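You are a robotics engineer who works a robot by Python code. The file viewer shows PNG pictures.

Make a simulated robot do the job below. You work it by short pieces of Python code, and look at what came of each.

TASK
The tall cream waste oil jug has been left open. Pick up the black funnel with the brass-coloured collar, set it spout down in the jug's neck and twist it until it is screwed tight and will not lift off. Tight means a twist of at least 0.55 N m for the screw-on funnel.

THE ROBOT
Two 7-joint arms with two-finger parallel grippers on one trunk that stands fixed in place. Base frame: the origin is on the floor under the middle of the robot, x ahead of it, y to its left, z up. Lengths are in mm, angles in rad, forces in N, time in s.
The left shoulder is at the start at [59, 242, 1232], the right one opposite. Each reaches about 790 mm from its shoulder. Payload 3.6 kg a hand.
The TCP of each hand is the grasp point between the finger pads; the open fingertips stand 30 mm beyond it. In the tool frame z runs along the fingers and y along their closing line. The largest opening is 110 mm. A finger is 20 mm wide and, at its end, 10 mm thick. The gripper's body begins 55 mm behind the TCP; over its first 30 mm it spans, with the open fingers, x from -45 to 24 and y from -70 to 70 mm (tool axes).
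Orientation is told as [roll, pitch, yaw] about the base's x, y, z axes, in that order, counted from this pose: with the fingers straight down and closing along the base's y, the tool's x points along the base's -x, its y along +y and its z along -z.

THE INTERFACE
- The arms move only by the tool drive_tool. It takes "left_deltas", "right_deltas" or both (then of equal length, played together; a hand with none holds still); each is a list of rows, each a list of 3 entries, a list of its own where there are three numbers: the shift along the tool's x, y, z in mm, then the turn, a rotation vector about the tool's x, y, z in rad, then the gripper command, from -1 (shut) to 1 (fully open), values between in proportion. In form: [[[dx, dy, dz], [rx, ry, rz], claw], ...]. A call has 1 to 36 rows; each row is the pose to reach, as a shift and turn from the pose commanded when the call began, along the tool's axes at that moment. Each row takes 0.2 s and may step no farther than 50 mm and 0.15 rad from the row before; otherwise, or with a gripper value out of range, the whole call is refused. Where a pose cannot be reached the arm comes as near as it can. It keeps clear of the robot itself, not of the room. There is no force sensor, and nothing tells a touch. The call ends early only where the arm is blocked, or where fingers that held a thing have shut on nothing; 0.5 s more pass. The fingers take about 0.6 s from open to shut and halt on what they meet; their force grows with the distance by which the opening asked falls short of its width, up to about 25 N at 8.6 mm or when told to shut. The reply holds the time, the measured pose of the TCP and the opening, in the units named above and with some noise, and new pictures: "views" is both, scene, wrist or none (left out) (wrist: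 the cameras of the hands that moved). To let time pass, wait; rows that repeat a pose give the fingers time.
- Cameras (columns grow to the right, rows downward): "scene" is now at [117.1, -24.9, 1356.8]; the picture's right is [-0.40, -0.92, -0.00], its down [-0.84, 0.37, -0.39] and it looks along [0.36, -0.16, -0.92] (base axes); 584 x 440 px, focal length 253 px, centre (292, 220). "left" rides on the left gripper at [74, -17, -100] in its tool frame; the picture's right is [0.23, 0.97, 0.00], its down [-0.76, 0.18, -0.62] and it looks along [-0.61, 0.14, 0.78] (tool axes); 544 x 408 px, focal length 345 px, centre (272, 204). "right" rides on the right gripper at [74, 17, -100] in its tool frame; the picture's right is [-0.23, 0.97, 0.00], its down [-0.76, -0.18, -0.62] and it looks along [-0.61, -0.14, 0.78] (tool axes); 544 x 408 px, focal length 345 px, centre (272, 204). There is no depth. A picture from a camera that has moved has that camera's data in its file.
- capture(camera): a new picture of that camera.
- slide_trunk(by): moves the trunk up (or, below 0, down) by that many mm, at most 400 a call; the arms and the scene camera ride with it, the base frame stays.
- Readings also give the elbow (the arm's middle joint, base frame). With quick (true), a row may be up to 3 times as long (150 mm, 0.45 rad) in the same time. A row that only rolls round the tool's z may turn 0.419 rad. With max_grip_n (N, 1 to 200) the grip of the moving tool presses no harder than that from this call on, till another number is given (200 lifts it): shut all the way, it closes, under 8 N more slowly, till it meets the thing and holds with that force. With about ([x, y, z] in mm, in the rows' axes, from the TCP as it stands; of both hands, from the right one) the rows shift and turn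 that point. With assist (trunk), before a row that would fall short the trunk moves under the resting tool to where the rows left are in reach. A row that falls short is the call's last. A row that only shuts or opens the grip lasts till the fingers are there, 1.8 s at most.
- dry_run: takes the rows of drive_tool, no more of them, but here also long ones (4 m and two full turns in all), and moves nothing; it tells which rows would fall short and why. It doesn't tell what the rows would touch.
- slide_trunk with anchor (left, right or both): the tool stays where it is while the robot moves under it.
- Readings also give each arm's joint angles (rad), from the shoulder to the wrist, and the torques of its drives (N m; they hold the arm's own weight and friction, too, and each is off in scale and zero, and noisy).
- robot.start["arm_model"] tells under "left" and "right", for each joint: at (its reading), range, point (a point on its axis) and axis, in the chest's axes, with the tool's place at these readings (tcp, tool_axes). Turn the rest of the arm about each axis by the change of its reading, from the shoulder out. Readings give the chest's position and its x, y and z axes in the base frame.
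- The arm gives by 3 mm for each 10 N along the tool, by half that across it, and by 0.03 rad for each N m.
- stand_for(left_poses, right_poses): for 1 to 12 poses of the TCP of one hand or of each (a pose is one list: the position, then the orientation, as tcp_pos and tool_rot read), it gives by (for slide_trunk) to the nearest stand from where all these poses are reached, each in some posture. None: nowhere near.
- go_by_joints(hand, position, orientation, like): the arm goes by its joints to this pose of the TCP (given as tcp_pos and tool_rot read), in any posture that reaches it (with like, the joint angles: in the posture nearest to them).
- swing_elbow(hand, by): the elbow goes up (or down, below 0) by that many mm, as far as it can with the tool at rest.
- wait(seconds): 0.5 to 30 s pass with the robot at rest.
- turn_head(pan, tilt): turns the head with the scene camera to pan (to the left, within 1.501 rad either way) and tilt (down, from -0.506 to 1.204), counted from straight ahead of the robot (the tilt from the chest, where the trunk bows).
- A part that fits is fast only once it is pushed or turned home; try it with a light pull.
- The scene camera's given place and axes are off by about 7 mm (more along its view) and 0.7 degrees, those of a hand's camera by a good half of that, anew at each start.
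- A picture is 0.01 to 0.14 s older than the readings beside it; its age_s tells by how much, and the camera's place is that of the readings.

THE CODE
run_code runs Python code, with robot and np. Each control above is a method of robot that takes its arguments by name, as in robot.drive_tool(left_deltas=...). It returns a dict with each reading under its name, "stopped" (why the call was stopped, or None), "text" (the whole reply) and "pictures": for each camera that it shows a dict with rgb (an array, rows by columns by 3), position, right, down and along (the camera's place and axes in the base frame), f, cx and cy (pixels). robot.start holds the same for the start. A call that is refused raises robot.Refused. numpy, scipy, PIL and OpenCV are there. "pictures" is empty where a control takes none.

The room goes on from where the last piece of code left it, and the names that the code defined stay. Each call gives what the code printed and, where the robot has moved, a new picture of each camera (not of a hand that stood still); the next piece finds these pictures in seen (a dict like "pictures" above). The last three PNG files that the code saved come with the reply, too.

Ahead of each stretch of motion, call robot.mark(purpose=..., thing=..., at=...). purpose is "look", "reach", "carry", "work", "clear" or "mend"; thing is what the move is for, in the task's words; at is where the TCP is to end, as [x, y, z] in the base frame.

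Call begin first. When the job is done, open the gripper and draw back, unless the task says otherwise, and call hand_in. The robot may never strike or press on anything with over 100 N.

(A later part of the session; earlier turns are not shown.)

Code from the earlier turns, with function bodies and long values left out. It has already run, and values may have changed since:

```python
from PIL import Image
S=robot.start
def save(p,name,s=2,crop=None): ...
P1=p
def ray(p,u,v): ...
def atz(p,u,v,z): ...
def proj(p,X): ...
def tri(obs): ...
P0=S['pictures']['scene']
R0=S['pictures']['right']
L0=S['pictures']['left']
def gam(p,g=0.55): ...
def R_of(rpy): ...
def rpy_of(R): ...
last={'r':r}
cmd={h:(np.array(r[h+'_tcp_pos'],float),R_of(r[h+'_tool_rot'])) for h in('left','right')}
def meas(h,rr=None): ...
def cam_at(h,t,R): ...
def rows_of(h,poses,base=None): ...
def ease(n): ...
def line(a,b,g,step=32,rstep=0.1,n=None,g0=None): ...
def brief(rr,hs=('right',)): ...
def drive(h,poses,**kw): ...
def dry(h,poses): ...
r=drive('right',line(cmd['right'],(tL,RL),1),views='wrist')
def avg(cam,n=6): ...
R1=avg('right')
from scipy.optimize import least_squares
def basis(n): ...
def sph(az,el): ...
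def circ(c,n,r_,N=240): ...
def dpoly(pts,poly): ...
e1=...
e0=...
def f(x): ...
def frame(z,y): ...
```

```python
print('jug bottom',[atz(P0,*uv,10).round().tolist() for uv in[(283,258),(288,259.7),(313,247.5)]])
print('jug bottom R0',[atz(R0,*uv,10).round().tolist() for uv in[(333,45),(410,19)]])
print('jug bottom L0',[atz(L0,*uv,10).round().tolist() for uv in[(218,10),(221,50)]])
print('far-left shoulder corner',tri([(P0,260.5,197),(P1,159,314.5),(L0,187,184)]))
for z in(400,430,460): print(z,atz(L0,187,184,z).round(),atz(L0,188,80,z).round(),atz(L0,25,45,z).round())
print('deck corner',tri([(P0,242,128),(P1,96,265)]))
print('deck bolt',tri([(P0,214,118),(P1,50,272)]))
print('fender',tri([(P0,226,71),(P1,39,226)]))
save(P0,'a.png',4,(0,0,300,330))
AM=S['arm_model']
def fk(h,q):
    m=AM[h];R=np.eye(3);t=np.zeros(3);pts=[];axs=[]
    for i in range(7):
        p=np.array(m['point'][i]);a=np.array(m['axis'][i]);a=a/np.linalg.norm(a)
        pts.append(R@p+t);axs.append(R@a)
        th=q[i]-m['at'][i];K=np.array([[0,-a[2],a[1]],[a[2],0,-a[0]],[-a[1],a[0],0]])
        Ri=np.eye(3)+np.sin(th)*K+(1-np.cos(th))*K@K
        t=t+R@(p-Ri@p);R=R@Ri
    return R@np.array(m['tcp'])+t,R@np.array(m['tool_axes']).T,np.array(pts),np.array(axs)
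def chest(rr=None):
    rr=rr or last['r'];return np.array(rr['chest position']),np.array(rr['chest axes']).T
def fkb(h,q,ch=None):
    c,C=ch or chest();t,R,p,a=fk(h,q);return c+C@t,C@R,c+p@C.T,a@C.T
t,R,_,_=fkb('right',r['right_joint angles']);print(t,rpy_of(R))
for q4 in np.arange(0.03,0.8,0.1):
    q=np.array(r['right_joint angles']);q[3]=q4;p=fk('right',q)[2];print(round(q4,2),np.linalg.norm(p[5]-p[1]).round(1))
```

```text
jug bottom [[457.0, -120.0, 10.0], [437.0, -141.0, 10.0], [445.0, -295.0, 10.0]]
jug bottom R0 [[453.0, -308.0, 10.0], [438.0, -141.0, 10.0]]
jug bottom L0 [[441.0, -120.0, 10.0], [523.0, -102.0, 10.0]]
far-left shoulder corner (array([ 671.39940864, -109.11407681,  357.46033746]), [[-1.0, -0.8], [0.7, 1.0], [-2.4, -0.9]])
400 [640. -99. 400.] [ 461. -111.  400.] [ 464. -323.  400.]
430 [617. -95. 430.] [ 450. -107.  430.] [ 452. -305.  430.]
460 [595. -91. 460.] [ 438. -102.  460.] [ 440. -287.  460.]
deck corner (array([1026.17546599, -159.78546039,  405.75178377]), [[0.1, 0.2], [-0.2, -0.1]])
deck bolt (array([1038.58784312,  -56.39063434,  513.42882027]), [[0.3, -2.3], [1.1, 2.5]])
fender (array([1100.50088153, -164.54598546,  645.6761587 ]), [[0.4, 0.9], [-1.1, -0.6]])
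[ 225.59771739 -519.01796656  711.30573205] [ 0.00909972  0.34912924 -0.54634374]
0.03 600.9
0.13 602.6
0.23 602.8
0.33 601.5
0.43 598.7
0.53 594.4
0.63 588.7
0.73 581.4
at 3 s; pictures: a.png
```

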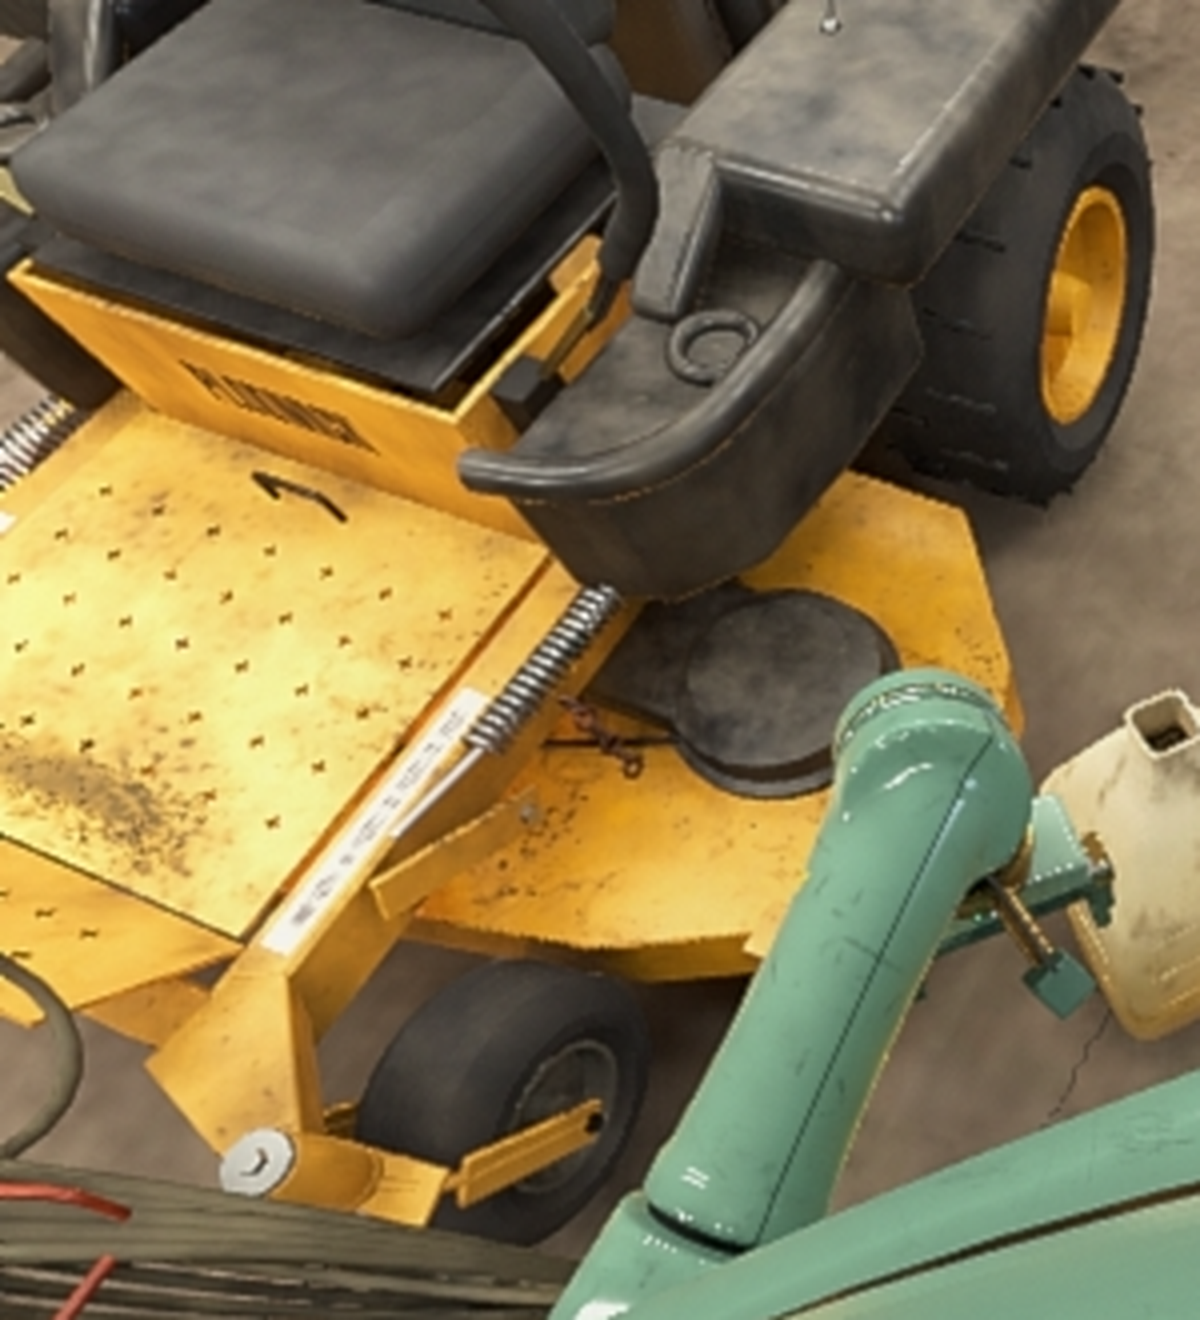

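```python
robot.mark(purpose="look",thing="room around the waste oil jug",at=cmd['right'][0].tolist())
r=robot.turn_head(pan=0.35,tilt=1.1);last['r']=r
P2=avg('scene',4)
print({a:(np.round(b,3).tolist() if a!='rgb' else b.shape) for a,b in P2.items()})
save(gam(P2,0.8),'a.png',2.5)
```

```text
{'position': [123.5, 22.6, 1361.2], 'right': [0.343, -0.939, -0.0], 'down': [-0.837, -0.306, -0.453], 'along': [0.426, 0.156, -0.891], 'f': 253.4, 'cx': 292.0, 'cy': 220.0, 'age_s': 0.017, 'rgb': (440, 584, 3)}
at 5 s; pictures: scene, a.png
```

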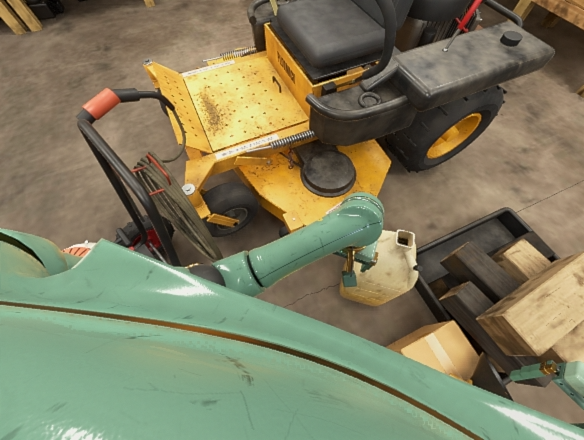

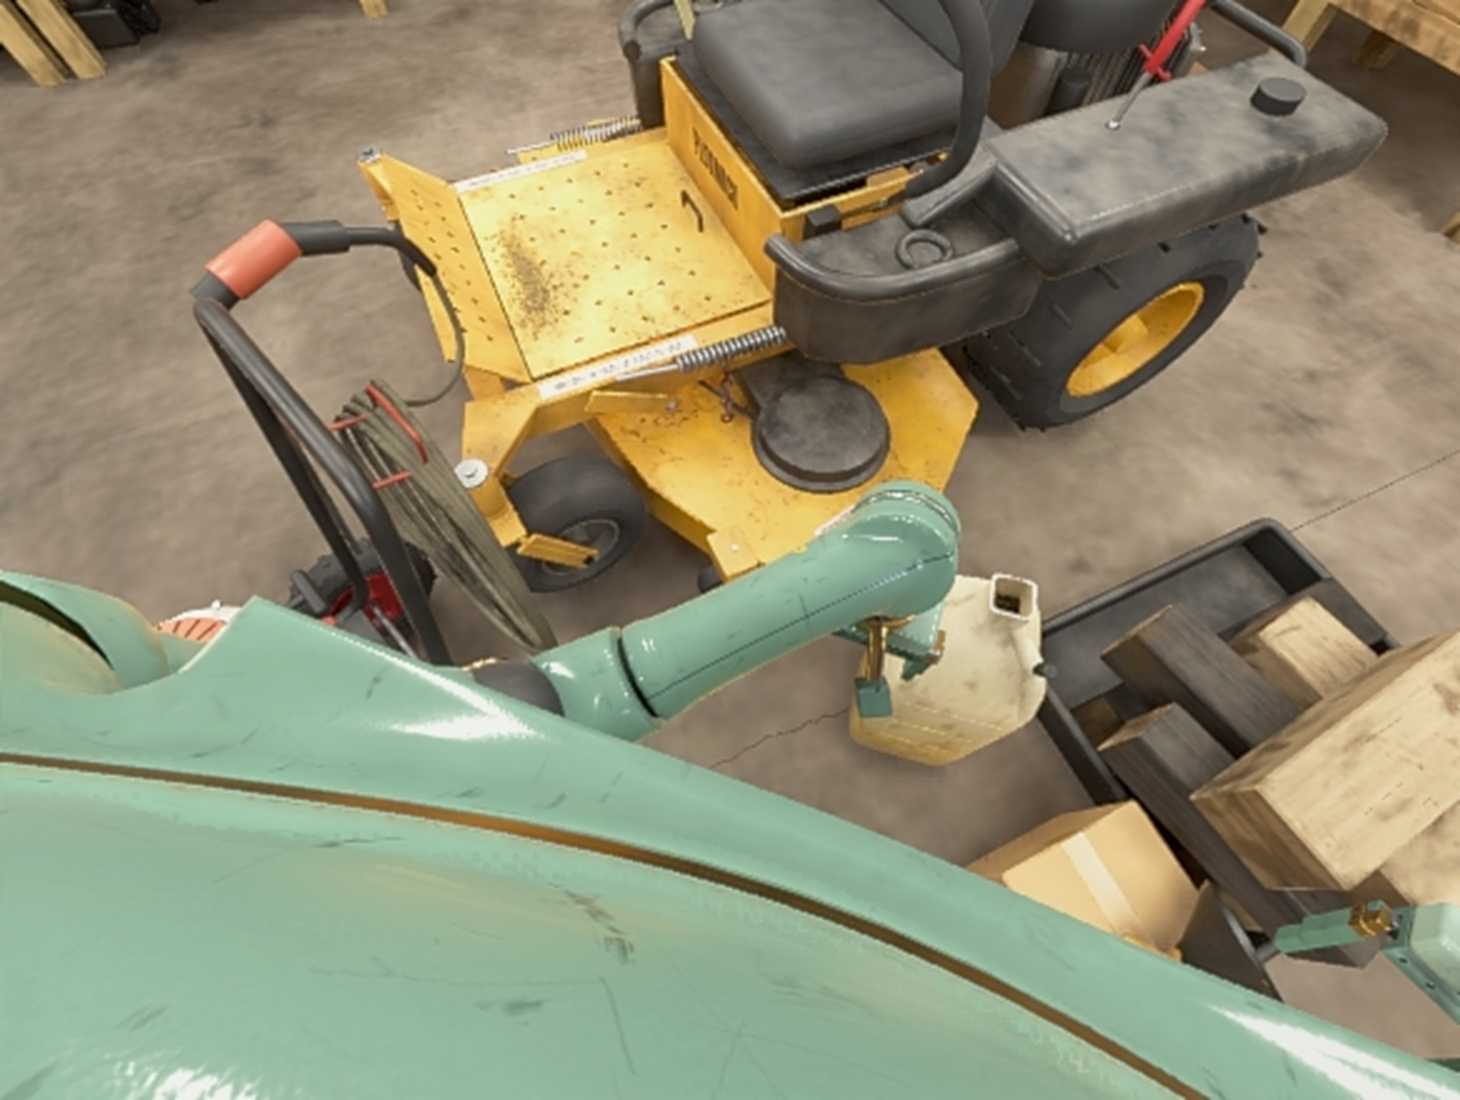

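```python
save(gam(P0,0.7),'a.png',8,(0,230,160,400))
save(gam(P2,0.7),'b.png',8,(100,140,240,290))
save(gam(P2,0.7),'c.png',7,(380,220,540,410))
```

```text
at 5 s; pictures: a.png, b.png, c.png
```

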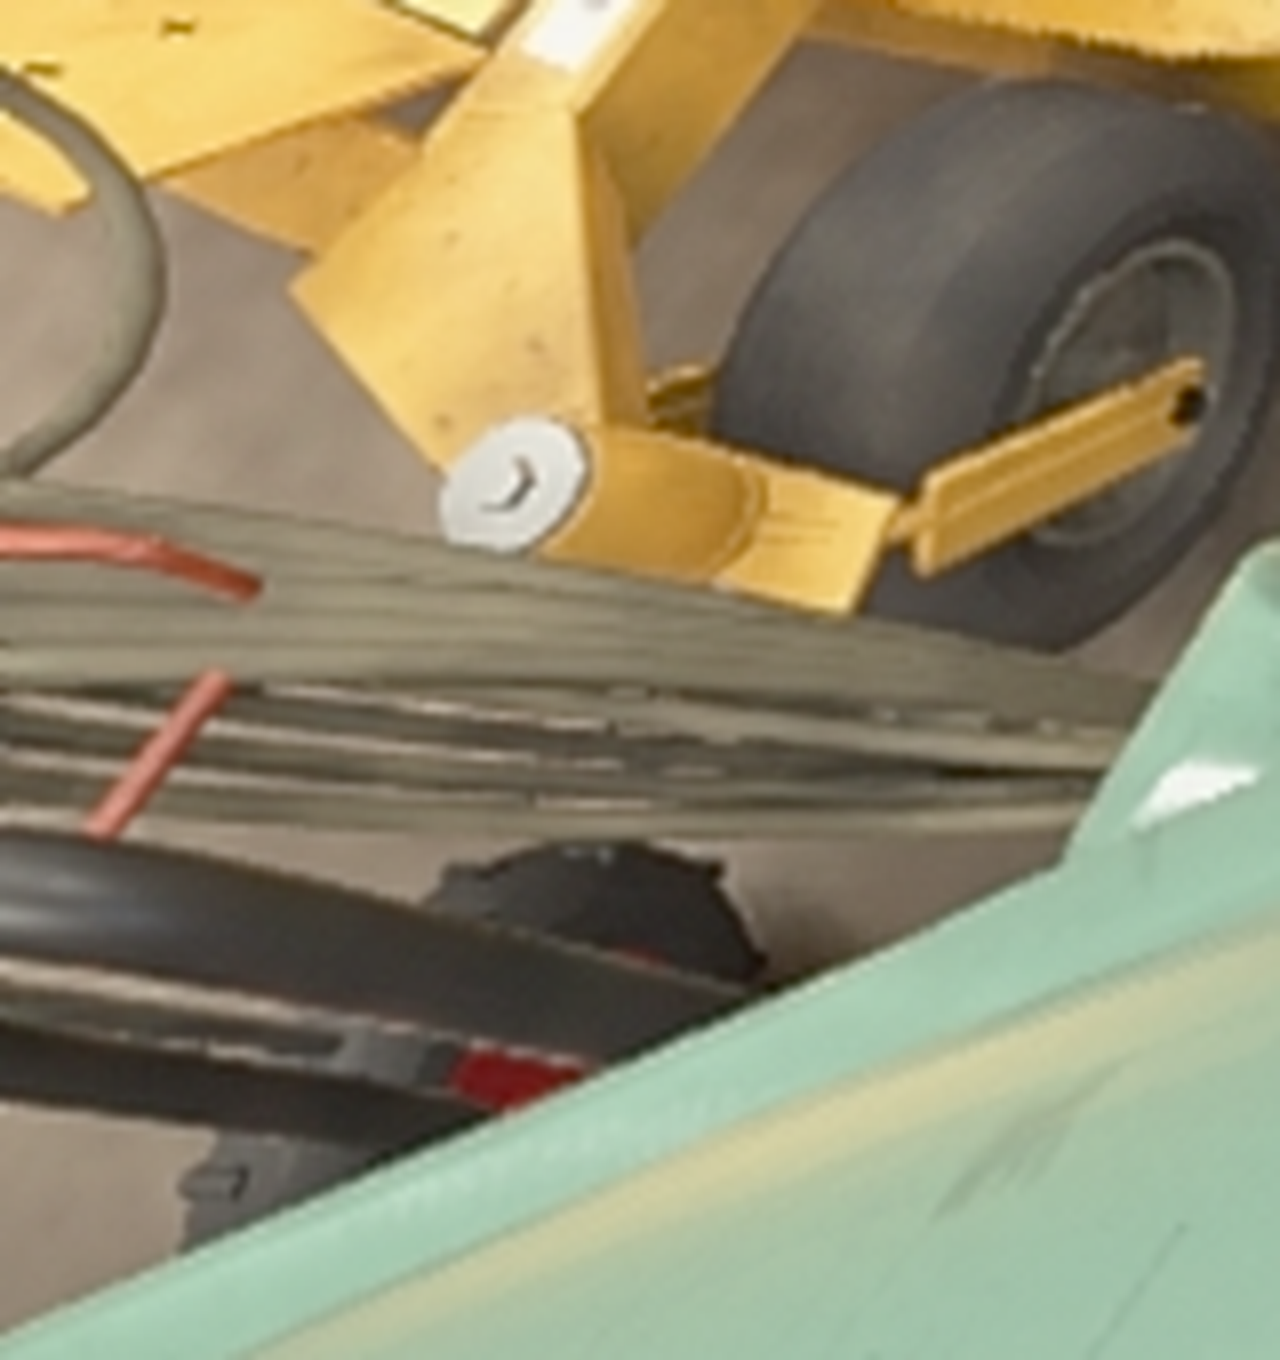

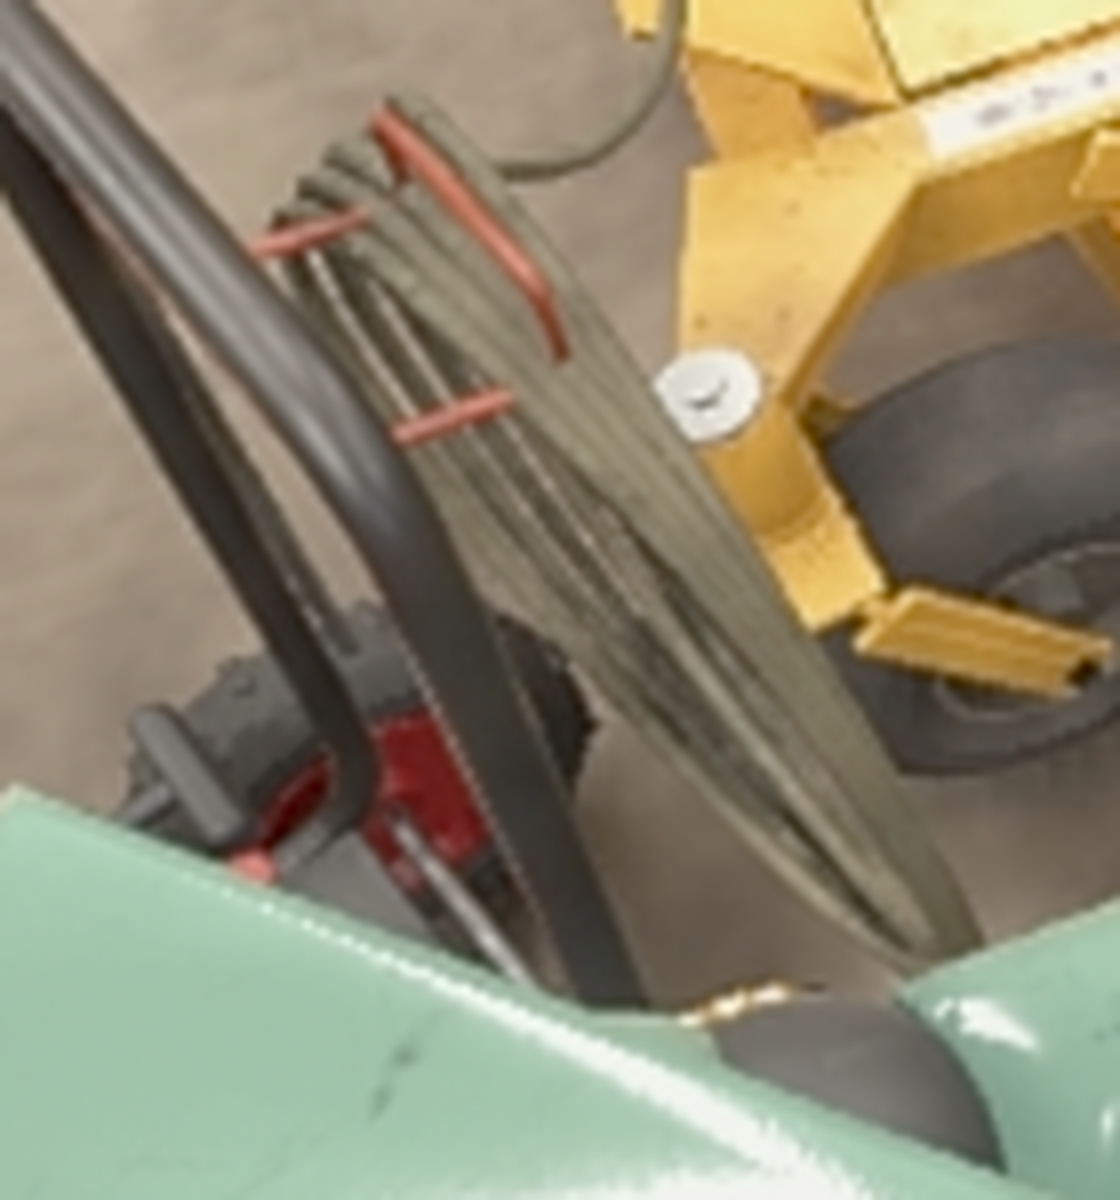

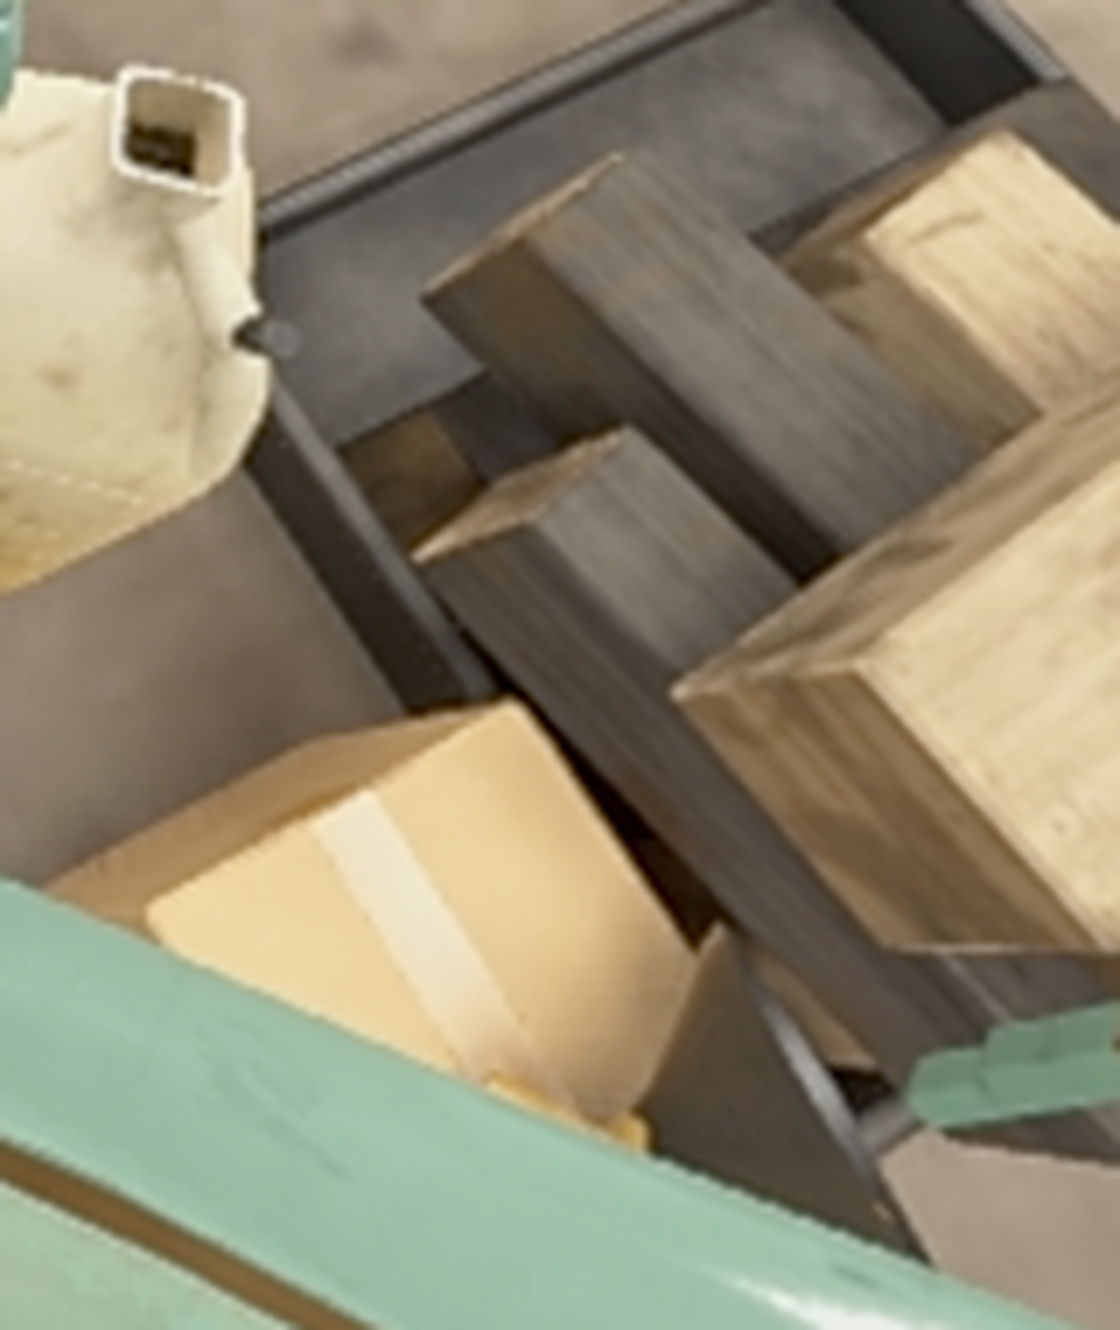

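```python
A=lambda u,v:(P0,u/8,230+v/8);B=lambda u,v:(P2,100+u/8,140+v/8);Cc=lambda u,v:(P2,380+u/7,220+v/7)
print('hook1',tri([A(255,590),B(560,357)]))
print('hook2',tri([A(222,678),B(510,398)]))
print('caster',tri([A(515,485),B(708,393)]))
print('axle',tri([A(1188,405),B(1085,670)]))
for z in(700,800,900,950):print(z,'handle corner',atz(*B(400,520),z).round(),'handle down',atz(*B(600,1000),z-200).round(),'hose end',atz(*B(960,960),z-300).round())
print('neck',tri([(P0,290.9,181),(P1,178.4,281.3),Cc(177,132)]))
print('box c',tri([Cc(517,700),(R0,214,112.5),(R1,367,220.5),(P0,365.7,211.2)]),tri([Cc(146,912),(R1,385.5,58.5)]))
print('wood corner',tri([Cc(860,660),(R0,166,190)]),tri([Cc(673,693),(R0,184,143),(R1,355,259)]))
```

```text
hook1 (array([430.59804622, 551.80378784, 688.06931789]), [[0.0, 0.1], [0.0, -0.1]])
hook2 (array([394.16229558, 536.07795989, 717.62376527]), [[0.0, -0.0], [-0.0, -0.0]])
caster (array([535.88508467, 637.75995191, 469.52874606]), [[-0.0, -0.3], [-0.1, 0.2]])
axle (array([558.36087534, 489.30577024, 198.11626277]), [[-0.1, -0.3], [-0.1, 0.3]])
700 handle corner [340. 558. 700.] handle down [229. 497. 500.] hose end [319. 397. 400.]
800 handle corner [307. 477. 800.] handle down [216. 442. 600.] hose end [299. 358. 500.]
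900 handle corner [275. 396. 900.] handle down [204. 387. 700.] hose end [279. 319. 600.]
950 handle corner [258. 356. 950.] handle down [198. 359. 750.] hose end [268. 299. 650.]
neck (array([ 524.85230531, -199.87125036,  642.90150838]), [[0.1, -0.1], [0.1, 0.2], [-0.0, -0.1]])
box c (array([ 442.79915339, -549.09158915,  273.69824686]), [[-0.5, -0.1], [0.0, 0.5], [-0.4, -1.0], [0.4, -0.4]]) (array([ 263.36663802, -370.06941986,  270.3675339 ]), [[0.1, -0.4], [-0.8, -0.8]])
wood corner (array([ 458.18589125, -597.0397401 ,  467.63221383]), [[-1.1, 0.3], [-1.5, 2.0]]) (array([ 457.47992978, -597.9681208 ,  333.9166784 ]), [[-0.1, 0.1], [-0.2, 0.0], [0.1, 0.2]])
at 5 s; pictures: none, as the robot has not moved
```

```python
robot.mark(purpose="reach",thing="black funnel with the brass-coloured collar",at=[225,-520,520])
r=robot.slide_trunk(by=-190);last['r']=r;print(r['text'])
CH={0:chest(S),-190:chest(r)}
for h in cmd: cmd[h]=meas(h)
R2=avg('right');P3=avg('scene',4);L2=avg('left',3)
save(gam(R2,0.8),'a.png',2.5)
```

```text
clock: 8.1
left_tcp_pos: [348.1, -17.3, 593.6]
left_tool_rot: [0.004, 0.004, -0.001]
left_width: 110.2
left_joint angles: [0.319, -0.105, -0.819, 1.768, 0.817, -2.358, 1.682]
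left_joint torques: [5.03, -6.34, -0.82, 2.86, -0.03, 0.08, -0.1]
left_elbow: [151.9, 188.9, 731.0]
right_tcp_pos: [226.0, -520.0, 521.6]
right_tool_rot: [-0.002, 0.355, -0.549]
right_width: 109.9
right_joint angles: [0.101, 1.34, -0.791, 1.463, 1.873, -1.026, 0.717]
right_joint torques: [3.17, 12.0, 3.65, -0.05, 0.07, -0.25, -0.09]
right_elbow: [129.7, -539.2, 944.7]
trunk travel left (down, up): [-157.0, 606.0]
chest position: [108.7, -0.4, 1045.2]
chest axes: [[0.953, 0.0, -0.3028], [0.0, 1.0, 0.0003], [0.3028, -0.0003, 0.953]]
head pan, tilt: [0.351, 1.1]
at 8 s; pictures: scene, right, left, a.png
```

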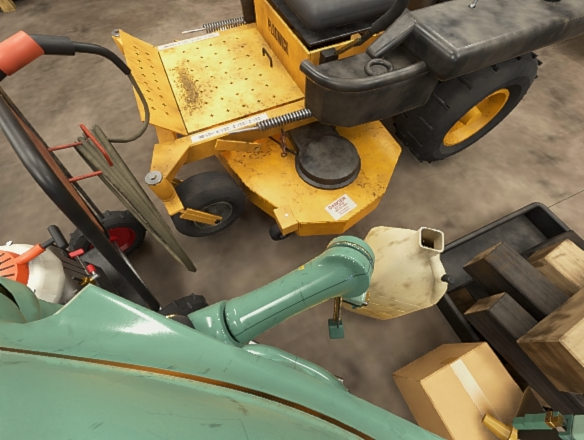

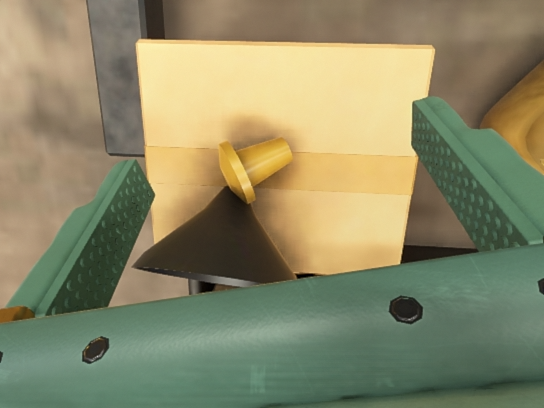

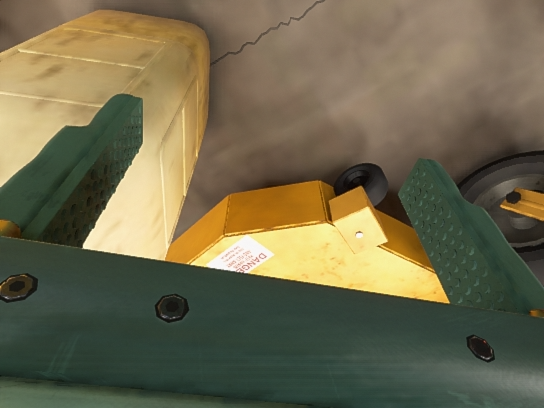

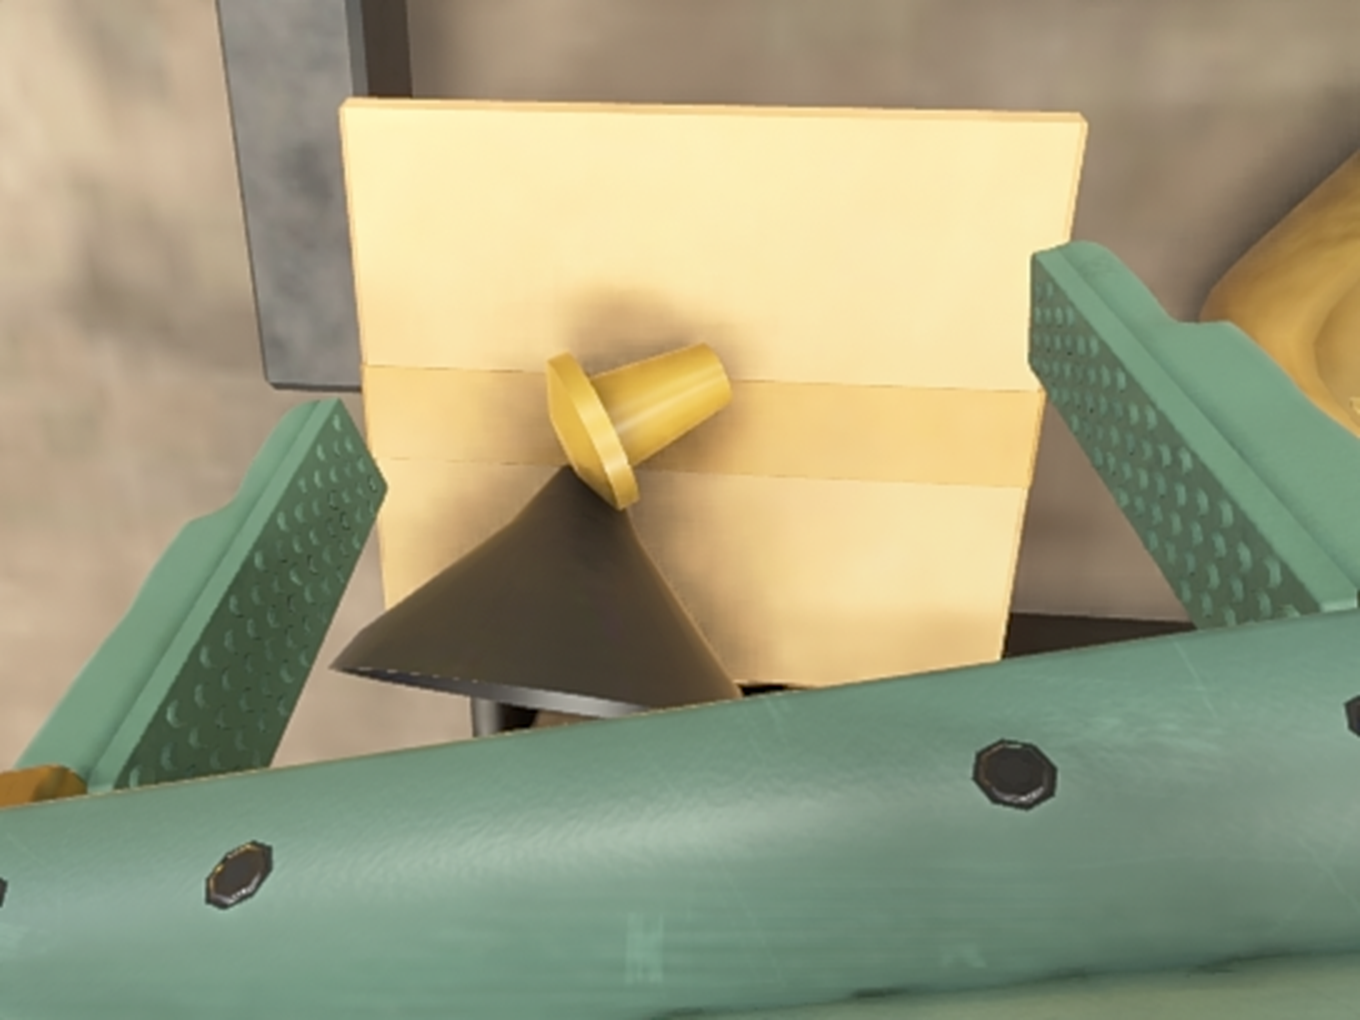

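```python
robot.mark(purpose="reach",thing="black funnel with the brass-coloured collar",at=[226,-520,521])
r=robot.slide_trunk(by=-150,anchor='right');last['r']=r;print(r['text'])
robot.mark(purpose="look",thing="black funnel with the brass-coloured collar",at=[226,-520,521])
r=robot.turn_head(pan=-0.4,tilt=0.95);last['r']=r
CH[-340]=chest(r)
for h in cmd: cmd[h]=meas(h)
R3=avg('right');P4=avg('scene',6);L3=avg('left',3)
print({a:(np.round(b,3).tolist() if a!='rgb' else b.shape) for a,b in P4.items()})
save(gam(P4,0.8),'a.png',2.5)
```

```text
clock: 10.9
left_tcp_pos: [347.3, -18.8, 443.3]
left_tool_rot: [0.004, 0.002, -0.003]
left_width: 110.2
left_joint angles: [0.344, -0.08, -0.897, 1.923, 0.691, -2.377, 1.719]
left_joint torques: [2.48, -6.81, -1.32, 3.4, 0.11, 0.07, -0.06]
left_elbow: [160.4, 192.9, 578.7]
right_tcp_pos: [225.6, -519.7, 519.5]
right_tool_rot: [0.002, 0.347, -0.548]
right_width: 109.9
right_joint angles: [0.206, 2.016, -1.107, 2.007, 2.271, -0.483, 0.302]
right_joint torques: [2.04, 11.36, 1.06, -0.76, -0.09, -0.3, -0.02]
right_elbow: [246.6, -532.7, 985.6]
trunk travel left (down, up): [-7.0, 756.0]
chest position: [183.4, -0.2, 895.1]
chest axes: [[0.8626, 0.0001, -0.5059], [0.0, 1.0, 0.0003], [0.5059, -0.0002, 0.8626]]
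head pan, tilt: [0.351, 1.1]
{'position': [315.6, -30.4, 1014.7], 'right': [-0.39, -0.921, 0.0], 'down': [-0.75, 0.318, -0.581], 'along': [0.535, -0.227, -0.814], 'f': 253.4, 'cx': 292.0, 'cy': 220.0, 'age_s': 0.043, 'rgb': (440, 584, 3)}
at 12 s; pictures: scene, left, a.png
```

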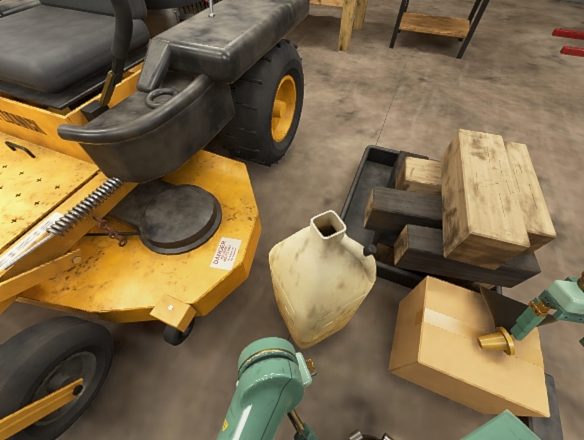

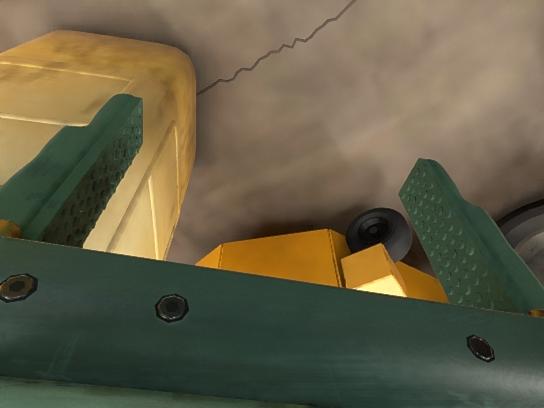

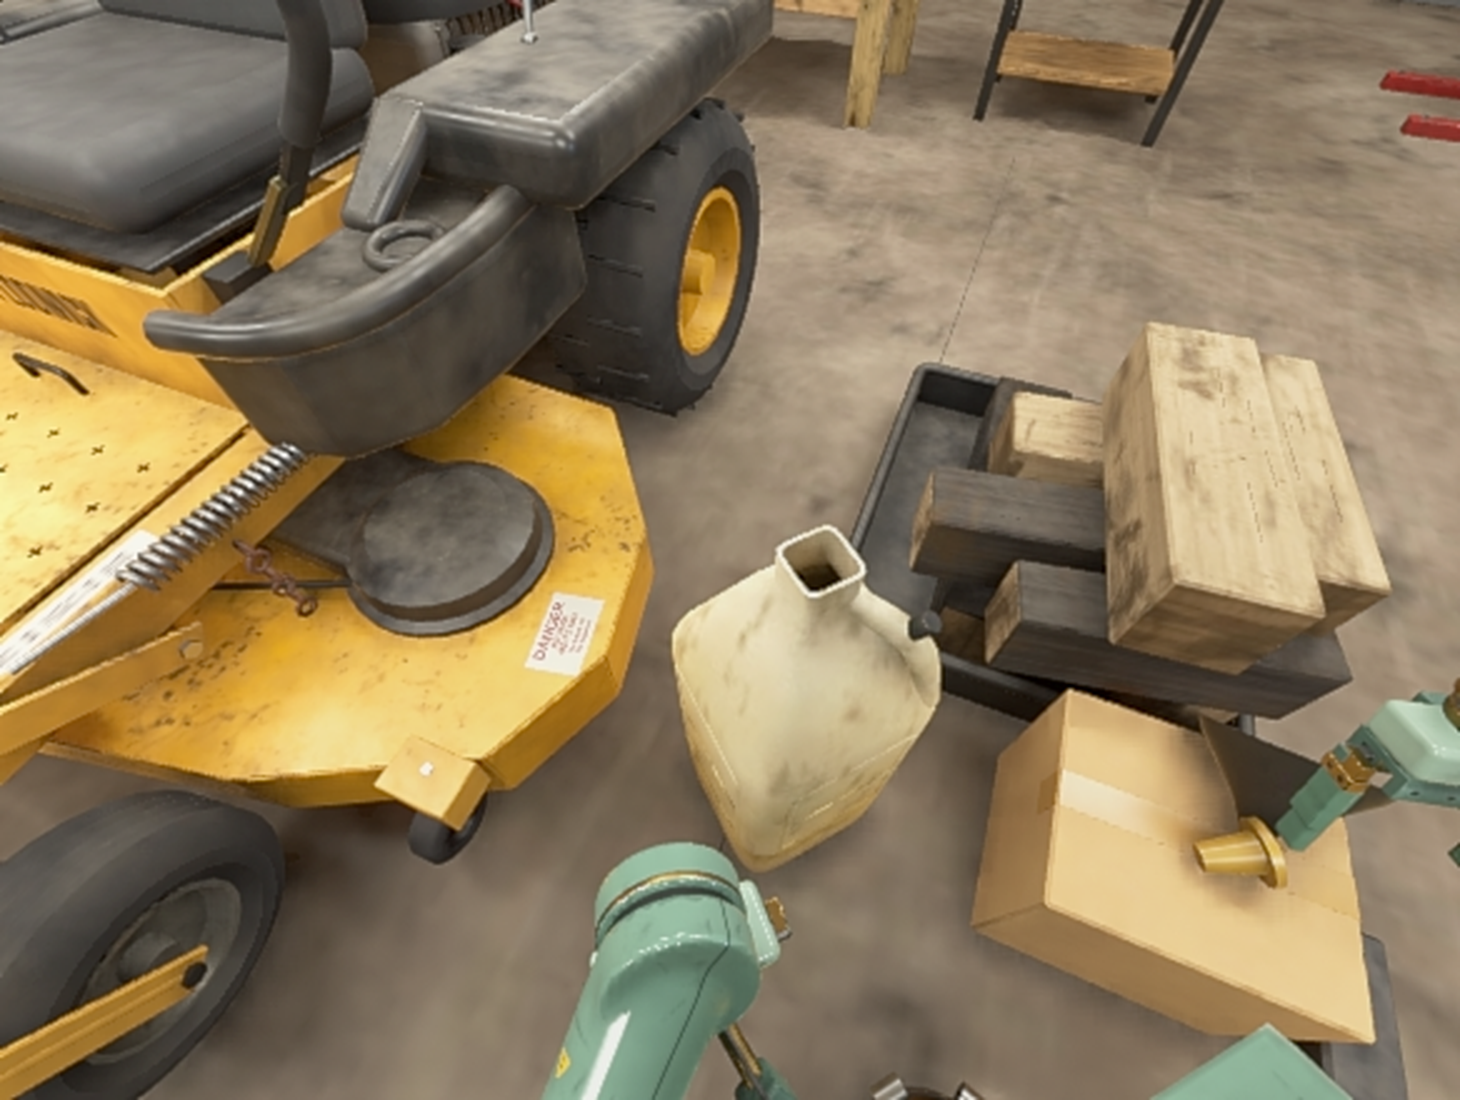

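```python
save(gam(P4,0.65),'a.png',12,(465,275,565,365))
save(gam(R2,0.75),'b.png',7,(125,125,310,295))
save(gam(P3,0.65),'c.png',14,(470,375,565,440))
```

```text
at 12 s; pictures: a.png, b.png, c.png
```

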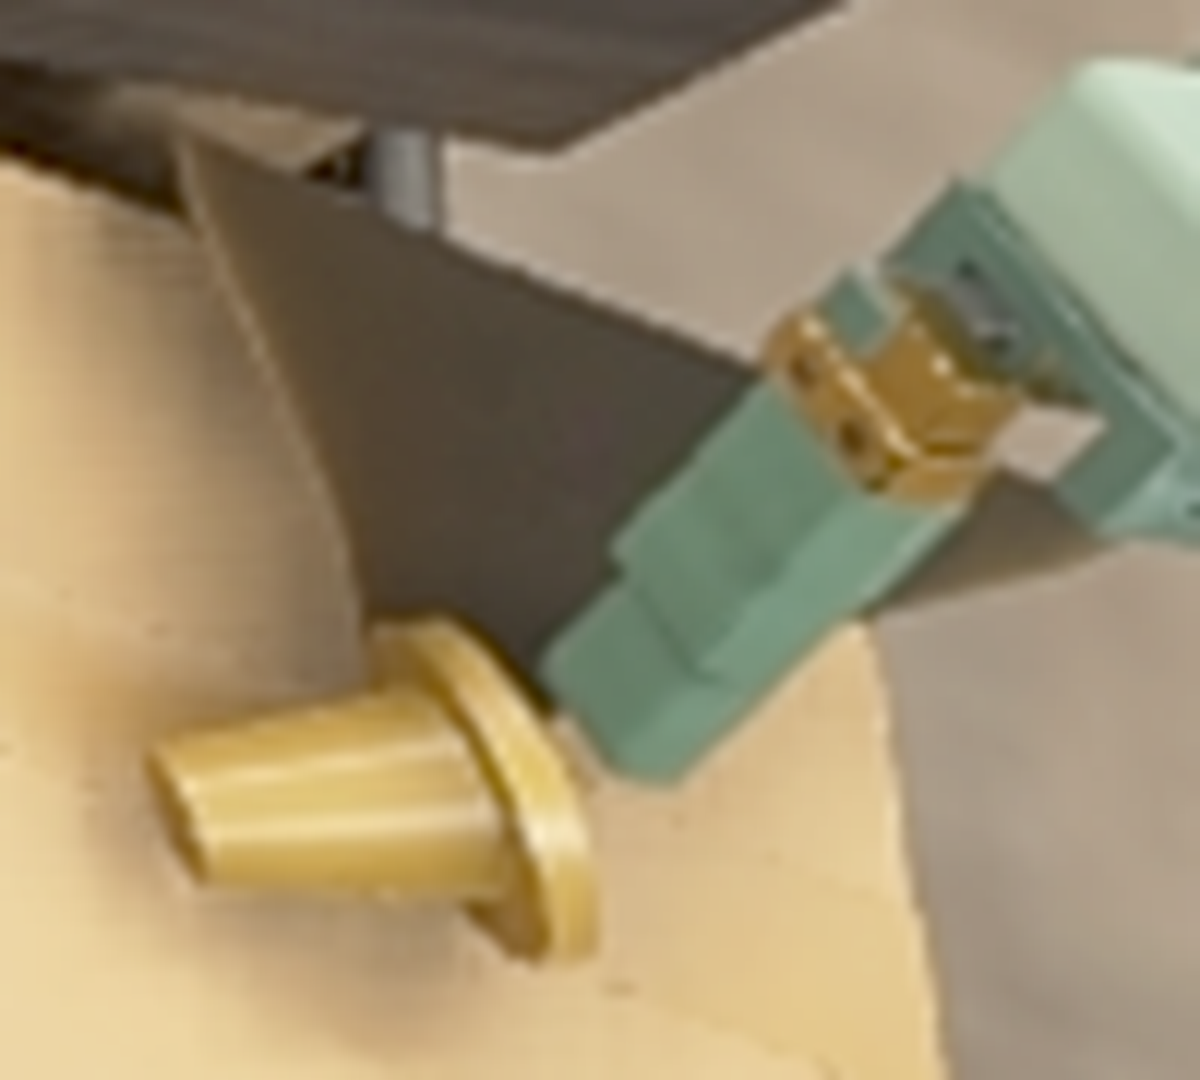

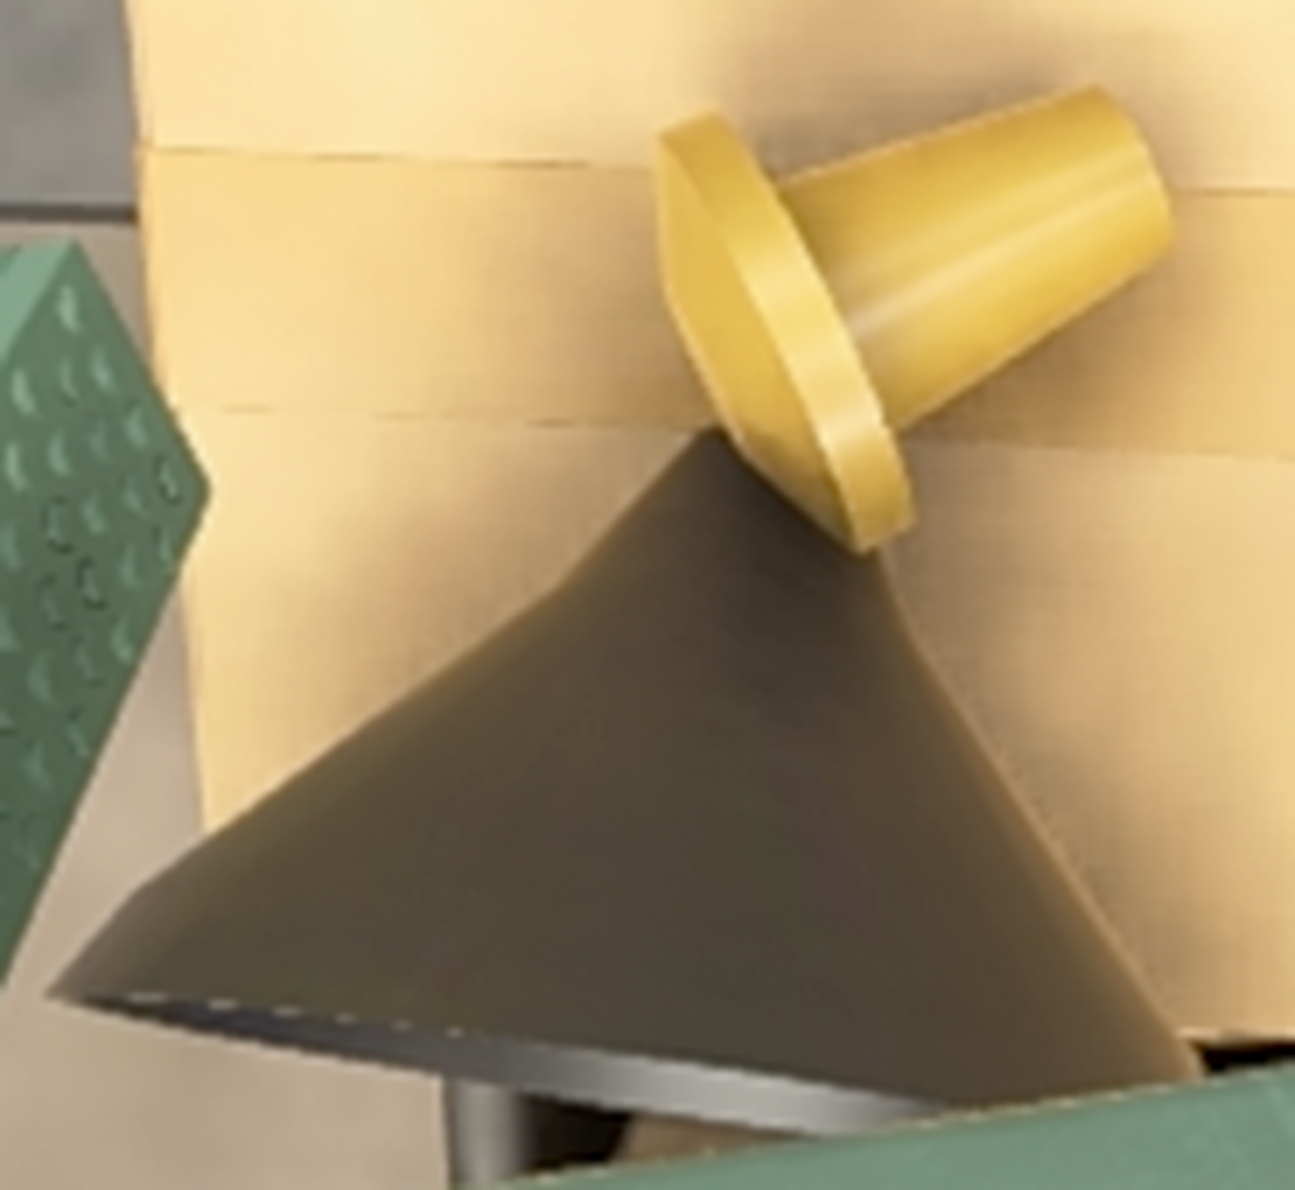

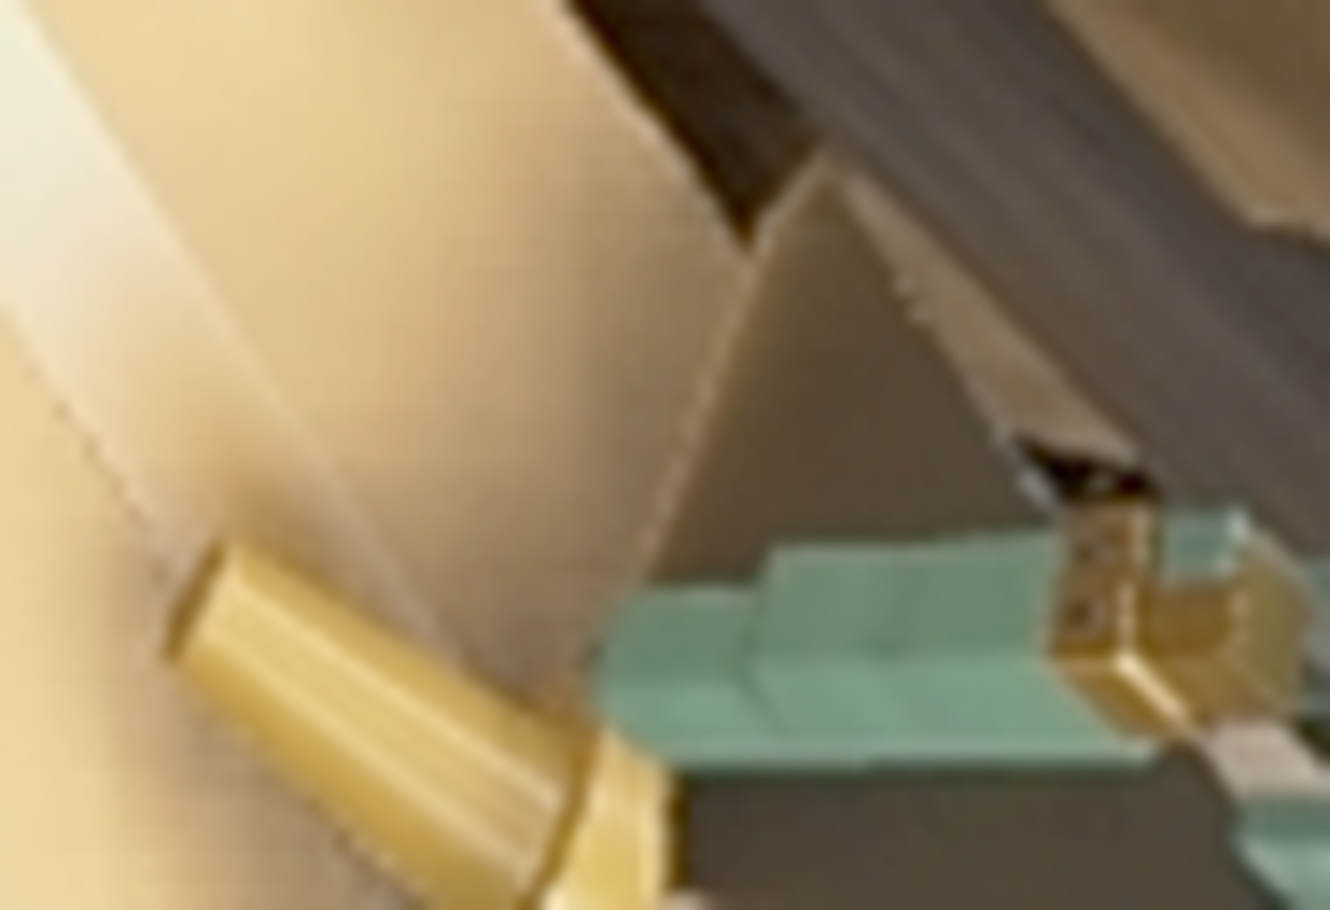

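```python
from scipy.spatial import ConvexHull
from PIL import ImageDraw
def hull(p,rings):
    U=np.vstack([proj(p,c) for c in rings]);H=ConvexHull(U);return U[np.r_[H.vertices,H.vertices[0]]],H.equations
def sdh(p,rings,pts):
    _,E=hull(p,rings);return (pts@E[:,:2].T+E[:,2]).max(1)
def overlay(p,curves,name,s,crop,g=0.75):
    im=Image.fromarray(gam(p,g)).crop(crop);im=im.resize((int(im.width*s),int(im.height*s)),Image.LANCZOS);d=ImageDraw.Draw(im)
    for i,c in enumerate(curves):
        U=(proj(p,c)-crop[:2])*s;d.line([tuple(u) for u in U],fill=[(255,0,0),(0,80,255),(0,255,0),(255,0,255)][i%4],width=1)
    if name: im.save(name)
    return im
q1=lambda L:np.array(L)/16+[230,110];q2=lambda L:np.array(L)/7+[125,125];q4=lambda L:np.array(L)/12+[465,275];q3=lambda L:np.array(L)/14+[470,375];q1b=lambda L:np.array(L)/9+[180,105]
sp=[(R1,q1([(460,287),(650,222),(880,147),(945,195),(985,270),(1005,385),(820,525),(630,665)]),1),
    (R2,q2([(785,180),(940,133),(1095,87),(1135,118),(1162,180),(1172,240),(1040,333),(905,425)]),1),
    (P4,q4([(390,688),(270,718),(150,750),(165,820),(205,882),(330,893),(450,900)]),0.4),
    (P3,q3([(530,718),(380,622),(225,538),(185,590),(165,658),(290,785),(400,895)]),0.3)]
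co=[(R1,q1([(228,225),(325,178),(400,245),(520,440),(610,680),(625,800),(550,858)]),1),
    (R2,q2([(657,135),(715,112),(760,165),(835,300),(895,440),(912,522),(860,553),(740,240),(780,340),(820,440)])[:7],1),
    (P4,q4([(372,628),(440,620),(520,690),(580,800),(600,900),(590,955),(530,962),(470,912)]),0.4)]
def brass(x):
    t=x[:3];u=sph(x[3],x[4]);return [circ(t,u,x[5],90),circ(t+u*x[7],u,x[6],90),circ(t+u*x[7],u,x[8],90),circ(t+u*(x[7]+x[9]),u,x[8],90)]
def f(x):
    b=brass(x);return np.concatenate([w*sdh(p,b[:2],pts) for p,pts,w in sp]+[w*sdh(p,b[2:],pts) for p,pts,w in co])
s=least_squares(f,[250,-550,290,-1.9,0.3,13,20,55,33,9],x_scale=[5,5,5,.1,.1,2,2,2,2,2]);xb=s.x
np.set_printoptions(suppress=True,precision=3,linewidth=160)
print(xb,np.sqrt(np.mean(s.fun**2)),[c[:,2].min().round(1) for c in brass(xb)],sph(*xb[3:5]))
e2=q2([(48,993),(150,996),(330,1013),(600,1052),(900,1100),(200,1036),(440,1080),(700,1117),(820,1133)])
e4=q4([(178,135),(440,235),(750,372),(1030,480)])
side=[(R1,q1b([(500,560),(330,680),(170,792),(800,620),(900,770),(1020,950)]),1),(R2,q2([(550,592),(350,735),(140,888),(910,630),(1040,825),(1170,1025)]),1),
      (P4,q4([(195,230),(270,380),(345,540),(880,612),(1060,565)]),0.4),(R0,np.array([(515,60),(540,170),(558,260)])/4,1)]
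kink=[(R1,q1b([(500,560),(800,615)]),1),(R2,q2([(553,590),(905,625)]),1),(P4,q4([(352,555)]),.3),(R0,np.array([(513,45)])/4,.5)]
nk=[(R1,q1b([(610,440),(555,500),(765,545)]),1),(R2,q2([(700,435),(630,510),(882,555)]),1),(P4,q4([(362,620)]),0.3)]
def cone(x):
    c=x[:3];n=sph(x[3],x[4]);a,b,_=basis(n);sh=a*x[12]+b*x[13]
    return [circ(c,n,x[5],120)]+[circ(c+(sh-n)*x[6+2*i],n,x[7+2*i],120) for i in range(3)]
def f(x):
    k=cone(x)
    return np.concatenate([dpoly(e1,proj(R1,k[0])),dpoly(e0,proj(R0,k[0])),dpoly(e2,proj(R2,k[0])),.4*dpoly(e4,proj(P4,k[0]))]+[w*sdh(p,k[1:3],pts) for p,pts,w in side]+[w*dpoly(pts,proj(p,k[2])) for p,pts,w in kink]+[w*sdh(p,k[2:],pts) for p,pts,w in nk]+[dpoly(q2([(135,890)]),proj(R2,k[1])),dpoly(q2([(703,432)]),proj(R2,k[3])),x[12:14]*2])
s=least_squares(f,[288,-681,318,-.87,.62,87,15,78,75,30,100,14,0,0],x_scale=[5,5,5,.1,.1,2,2,2,2,2,2,2,.1,.1]);xc=s.x
print(xc,np.sqrt(np.mean(s.fun**2)),[c[:,2].min().round(1) for c in cone(xc)],[c[:-1].mean(0) for c in cone(xc)])
overlay(R2,brass(xb)+cone(xc),'a.png',7,(125,125,310,295));overlay(P4,brass(xb)+cone(xc),'b.png',12,(465,275,565,365));overlay(R1,brass(xb)+cone(xc),'c.png',9,(180,105,310,235))
```

```text
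[ 240.124 -539.727  274.465   -1.926    0.397   13.399   20.903   54.572   33.738   10.518] 0.4257776546243628 [np.float64(262.1), np.float64(276.3), np.float64(264.4), np.float64(268.5)] [-0.321 -0.865  0.386]
[ 285.495 -674.551  334.763   -0.875    0.62    84.187   15.549   76.239   72.651   28.643  102.748   11.427   -0.001   -0.077] 0.7572214511657167 [np.float64(266.2), np.float64(262.7), np.float64(264.7), np.float64(259.4)] [array([ 285.495, -674.551,  334.763]), array([ 277.834, -665.361,  324.76 ]), array([ 249.699, -631.612,  288.026]), array([ 234.871, -613.824,  268.664])]
at 12 s; pictures: a.png, b.png, c.png
```

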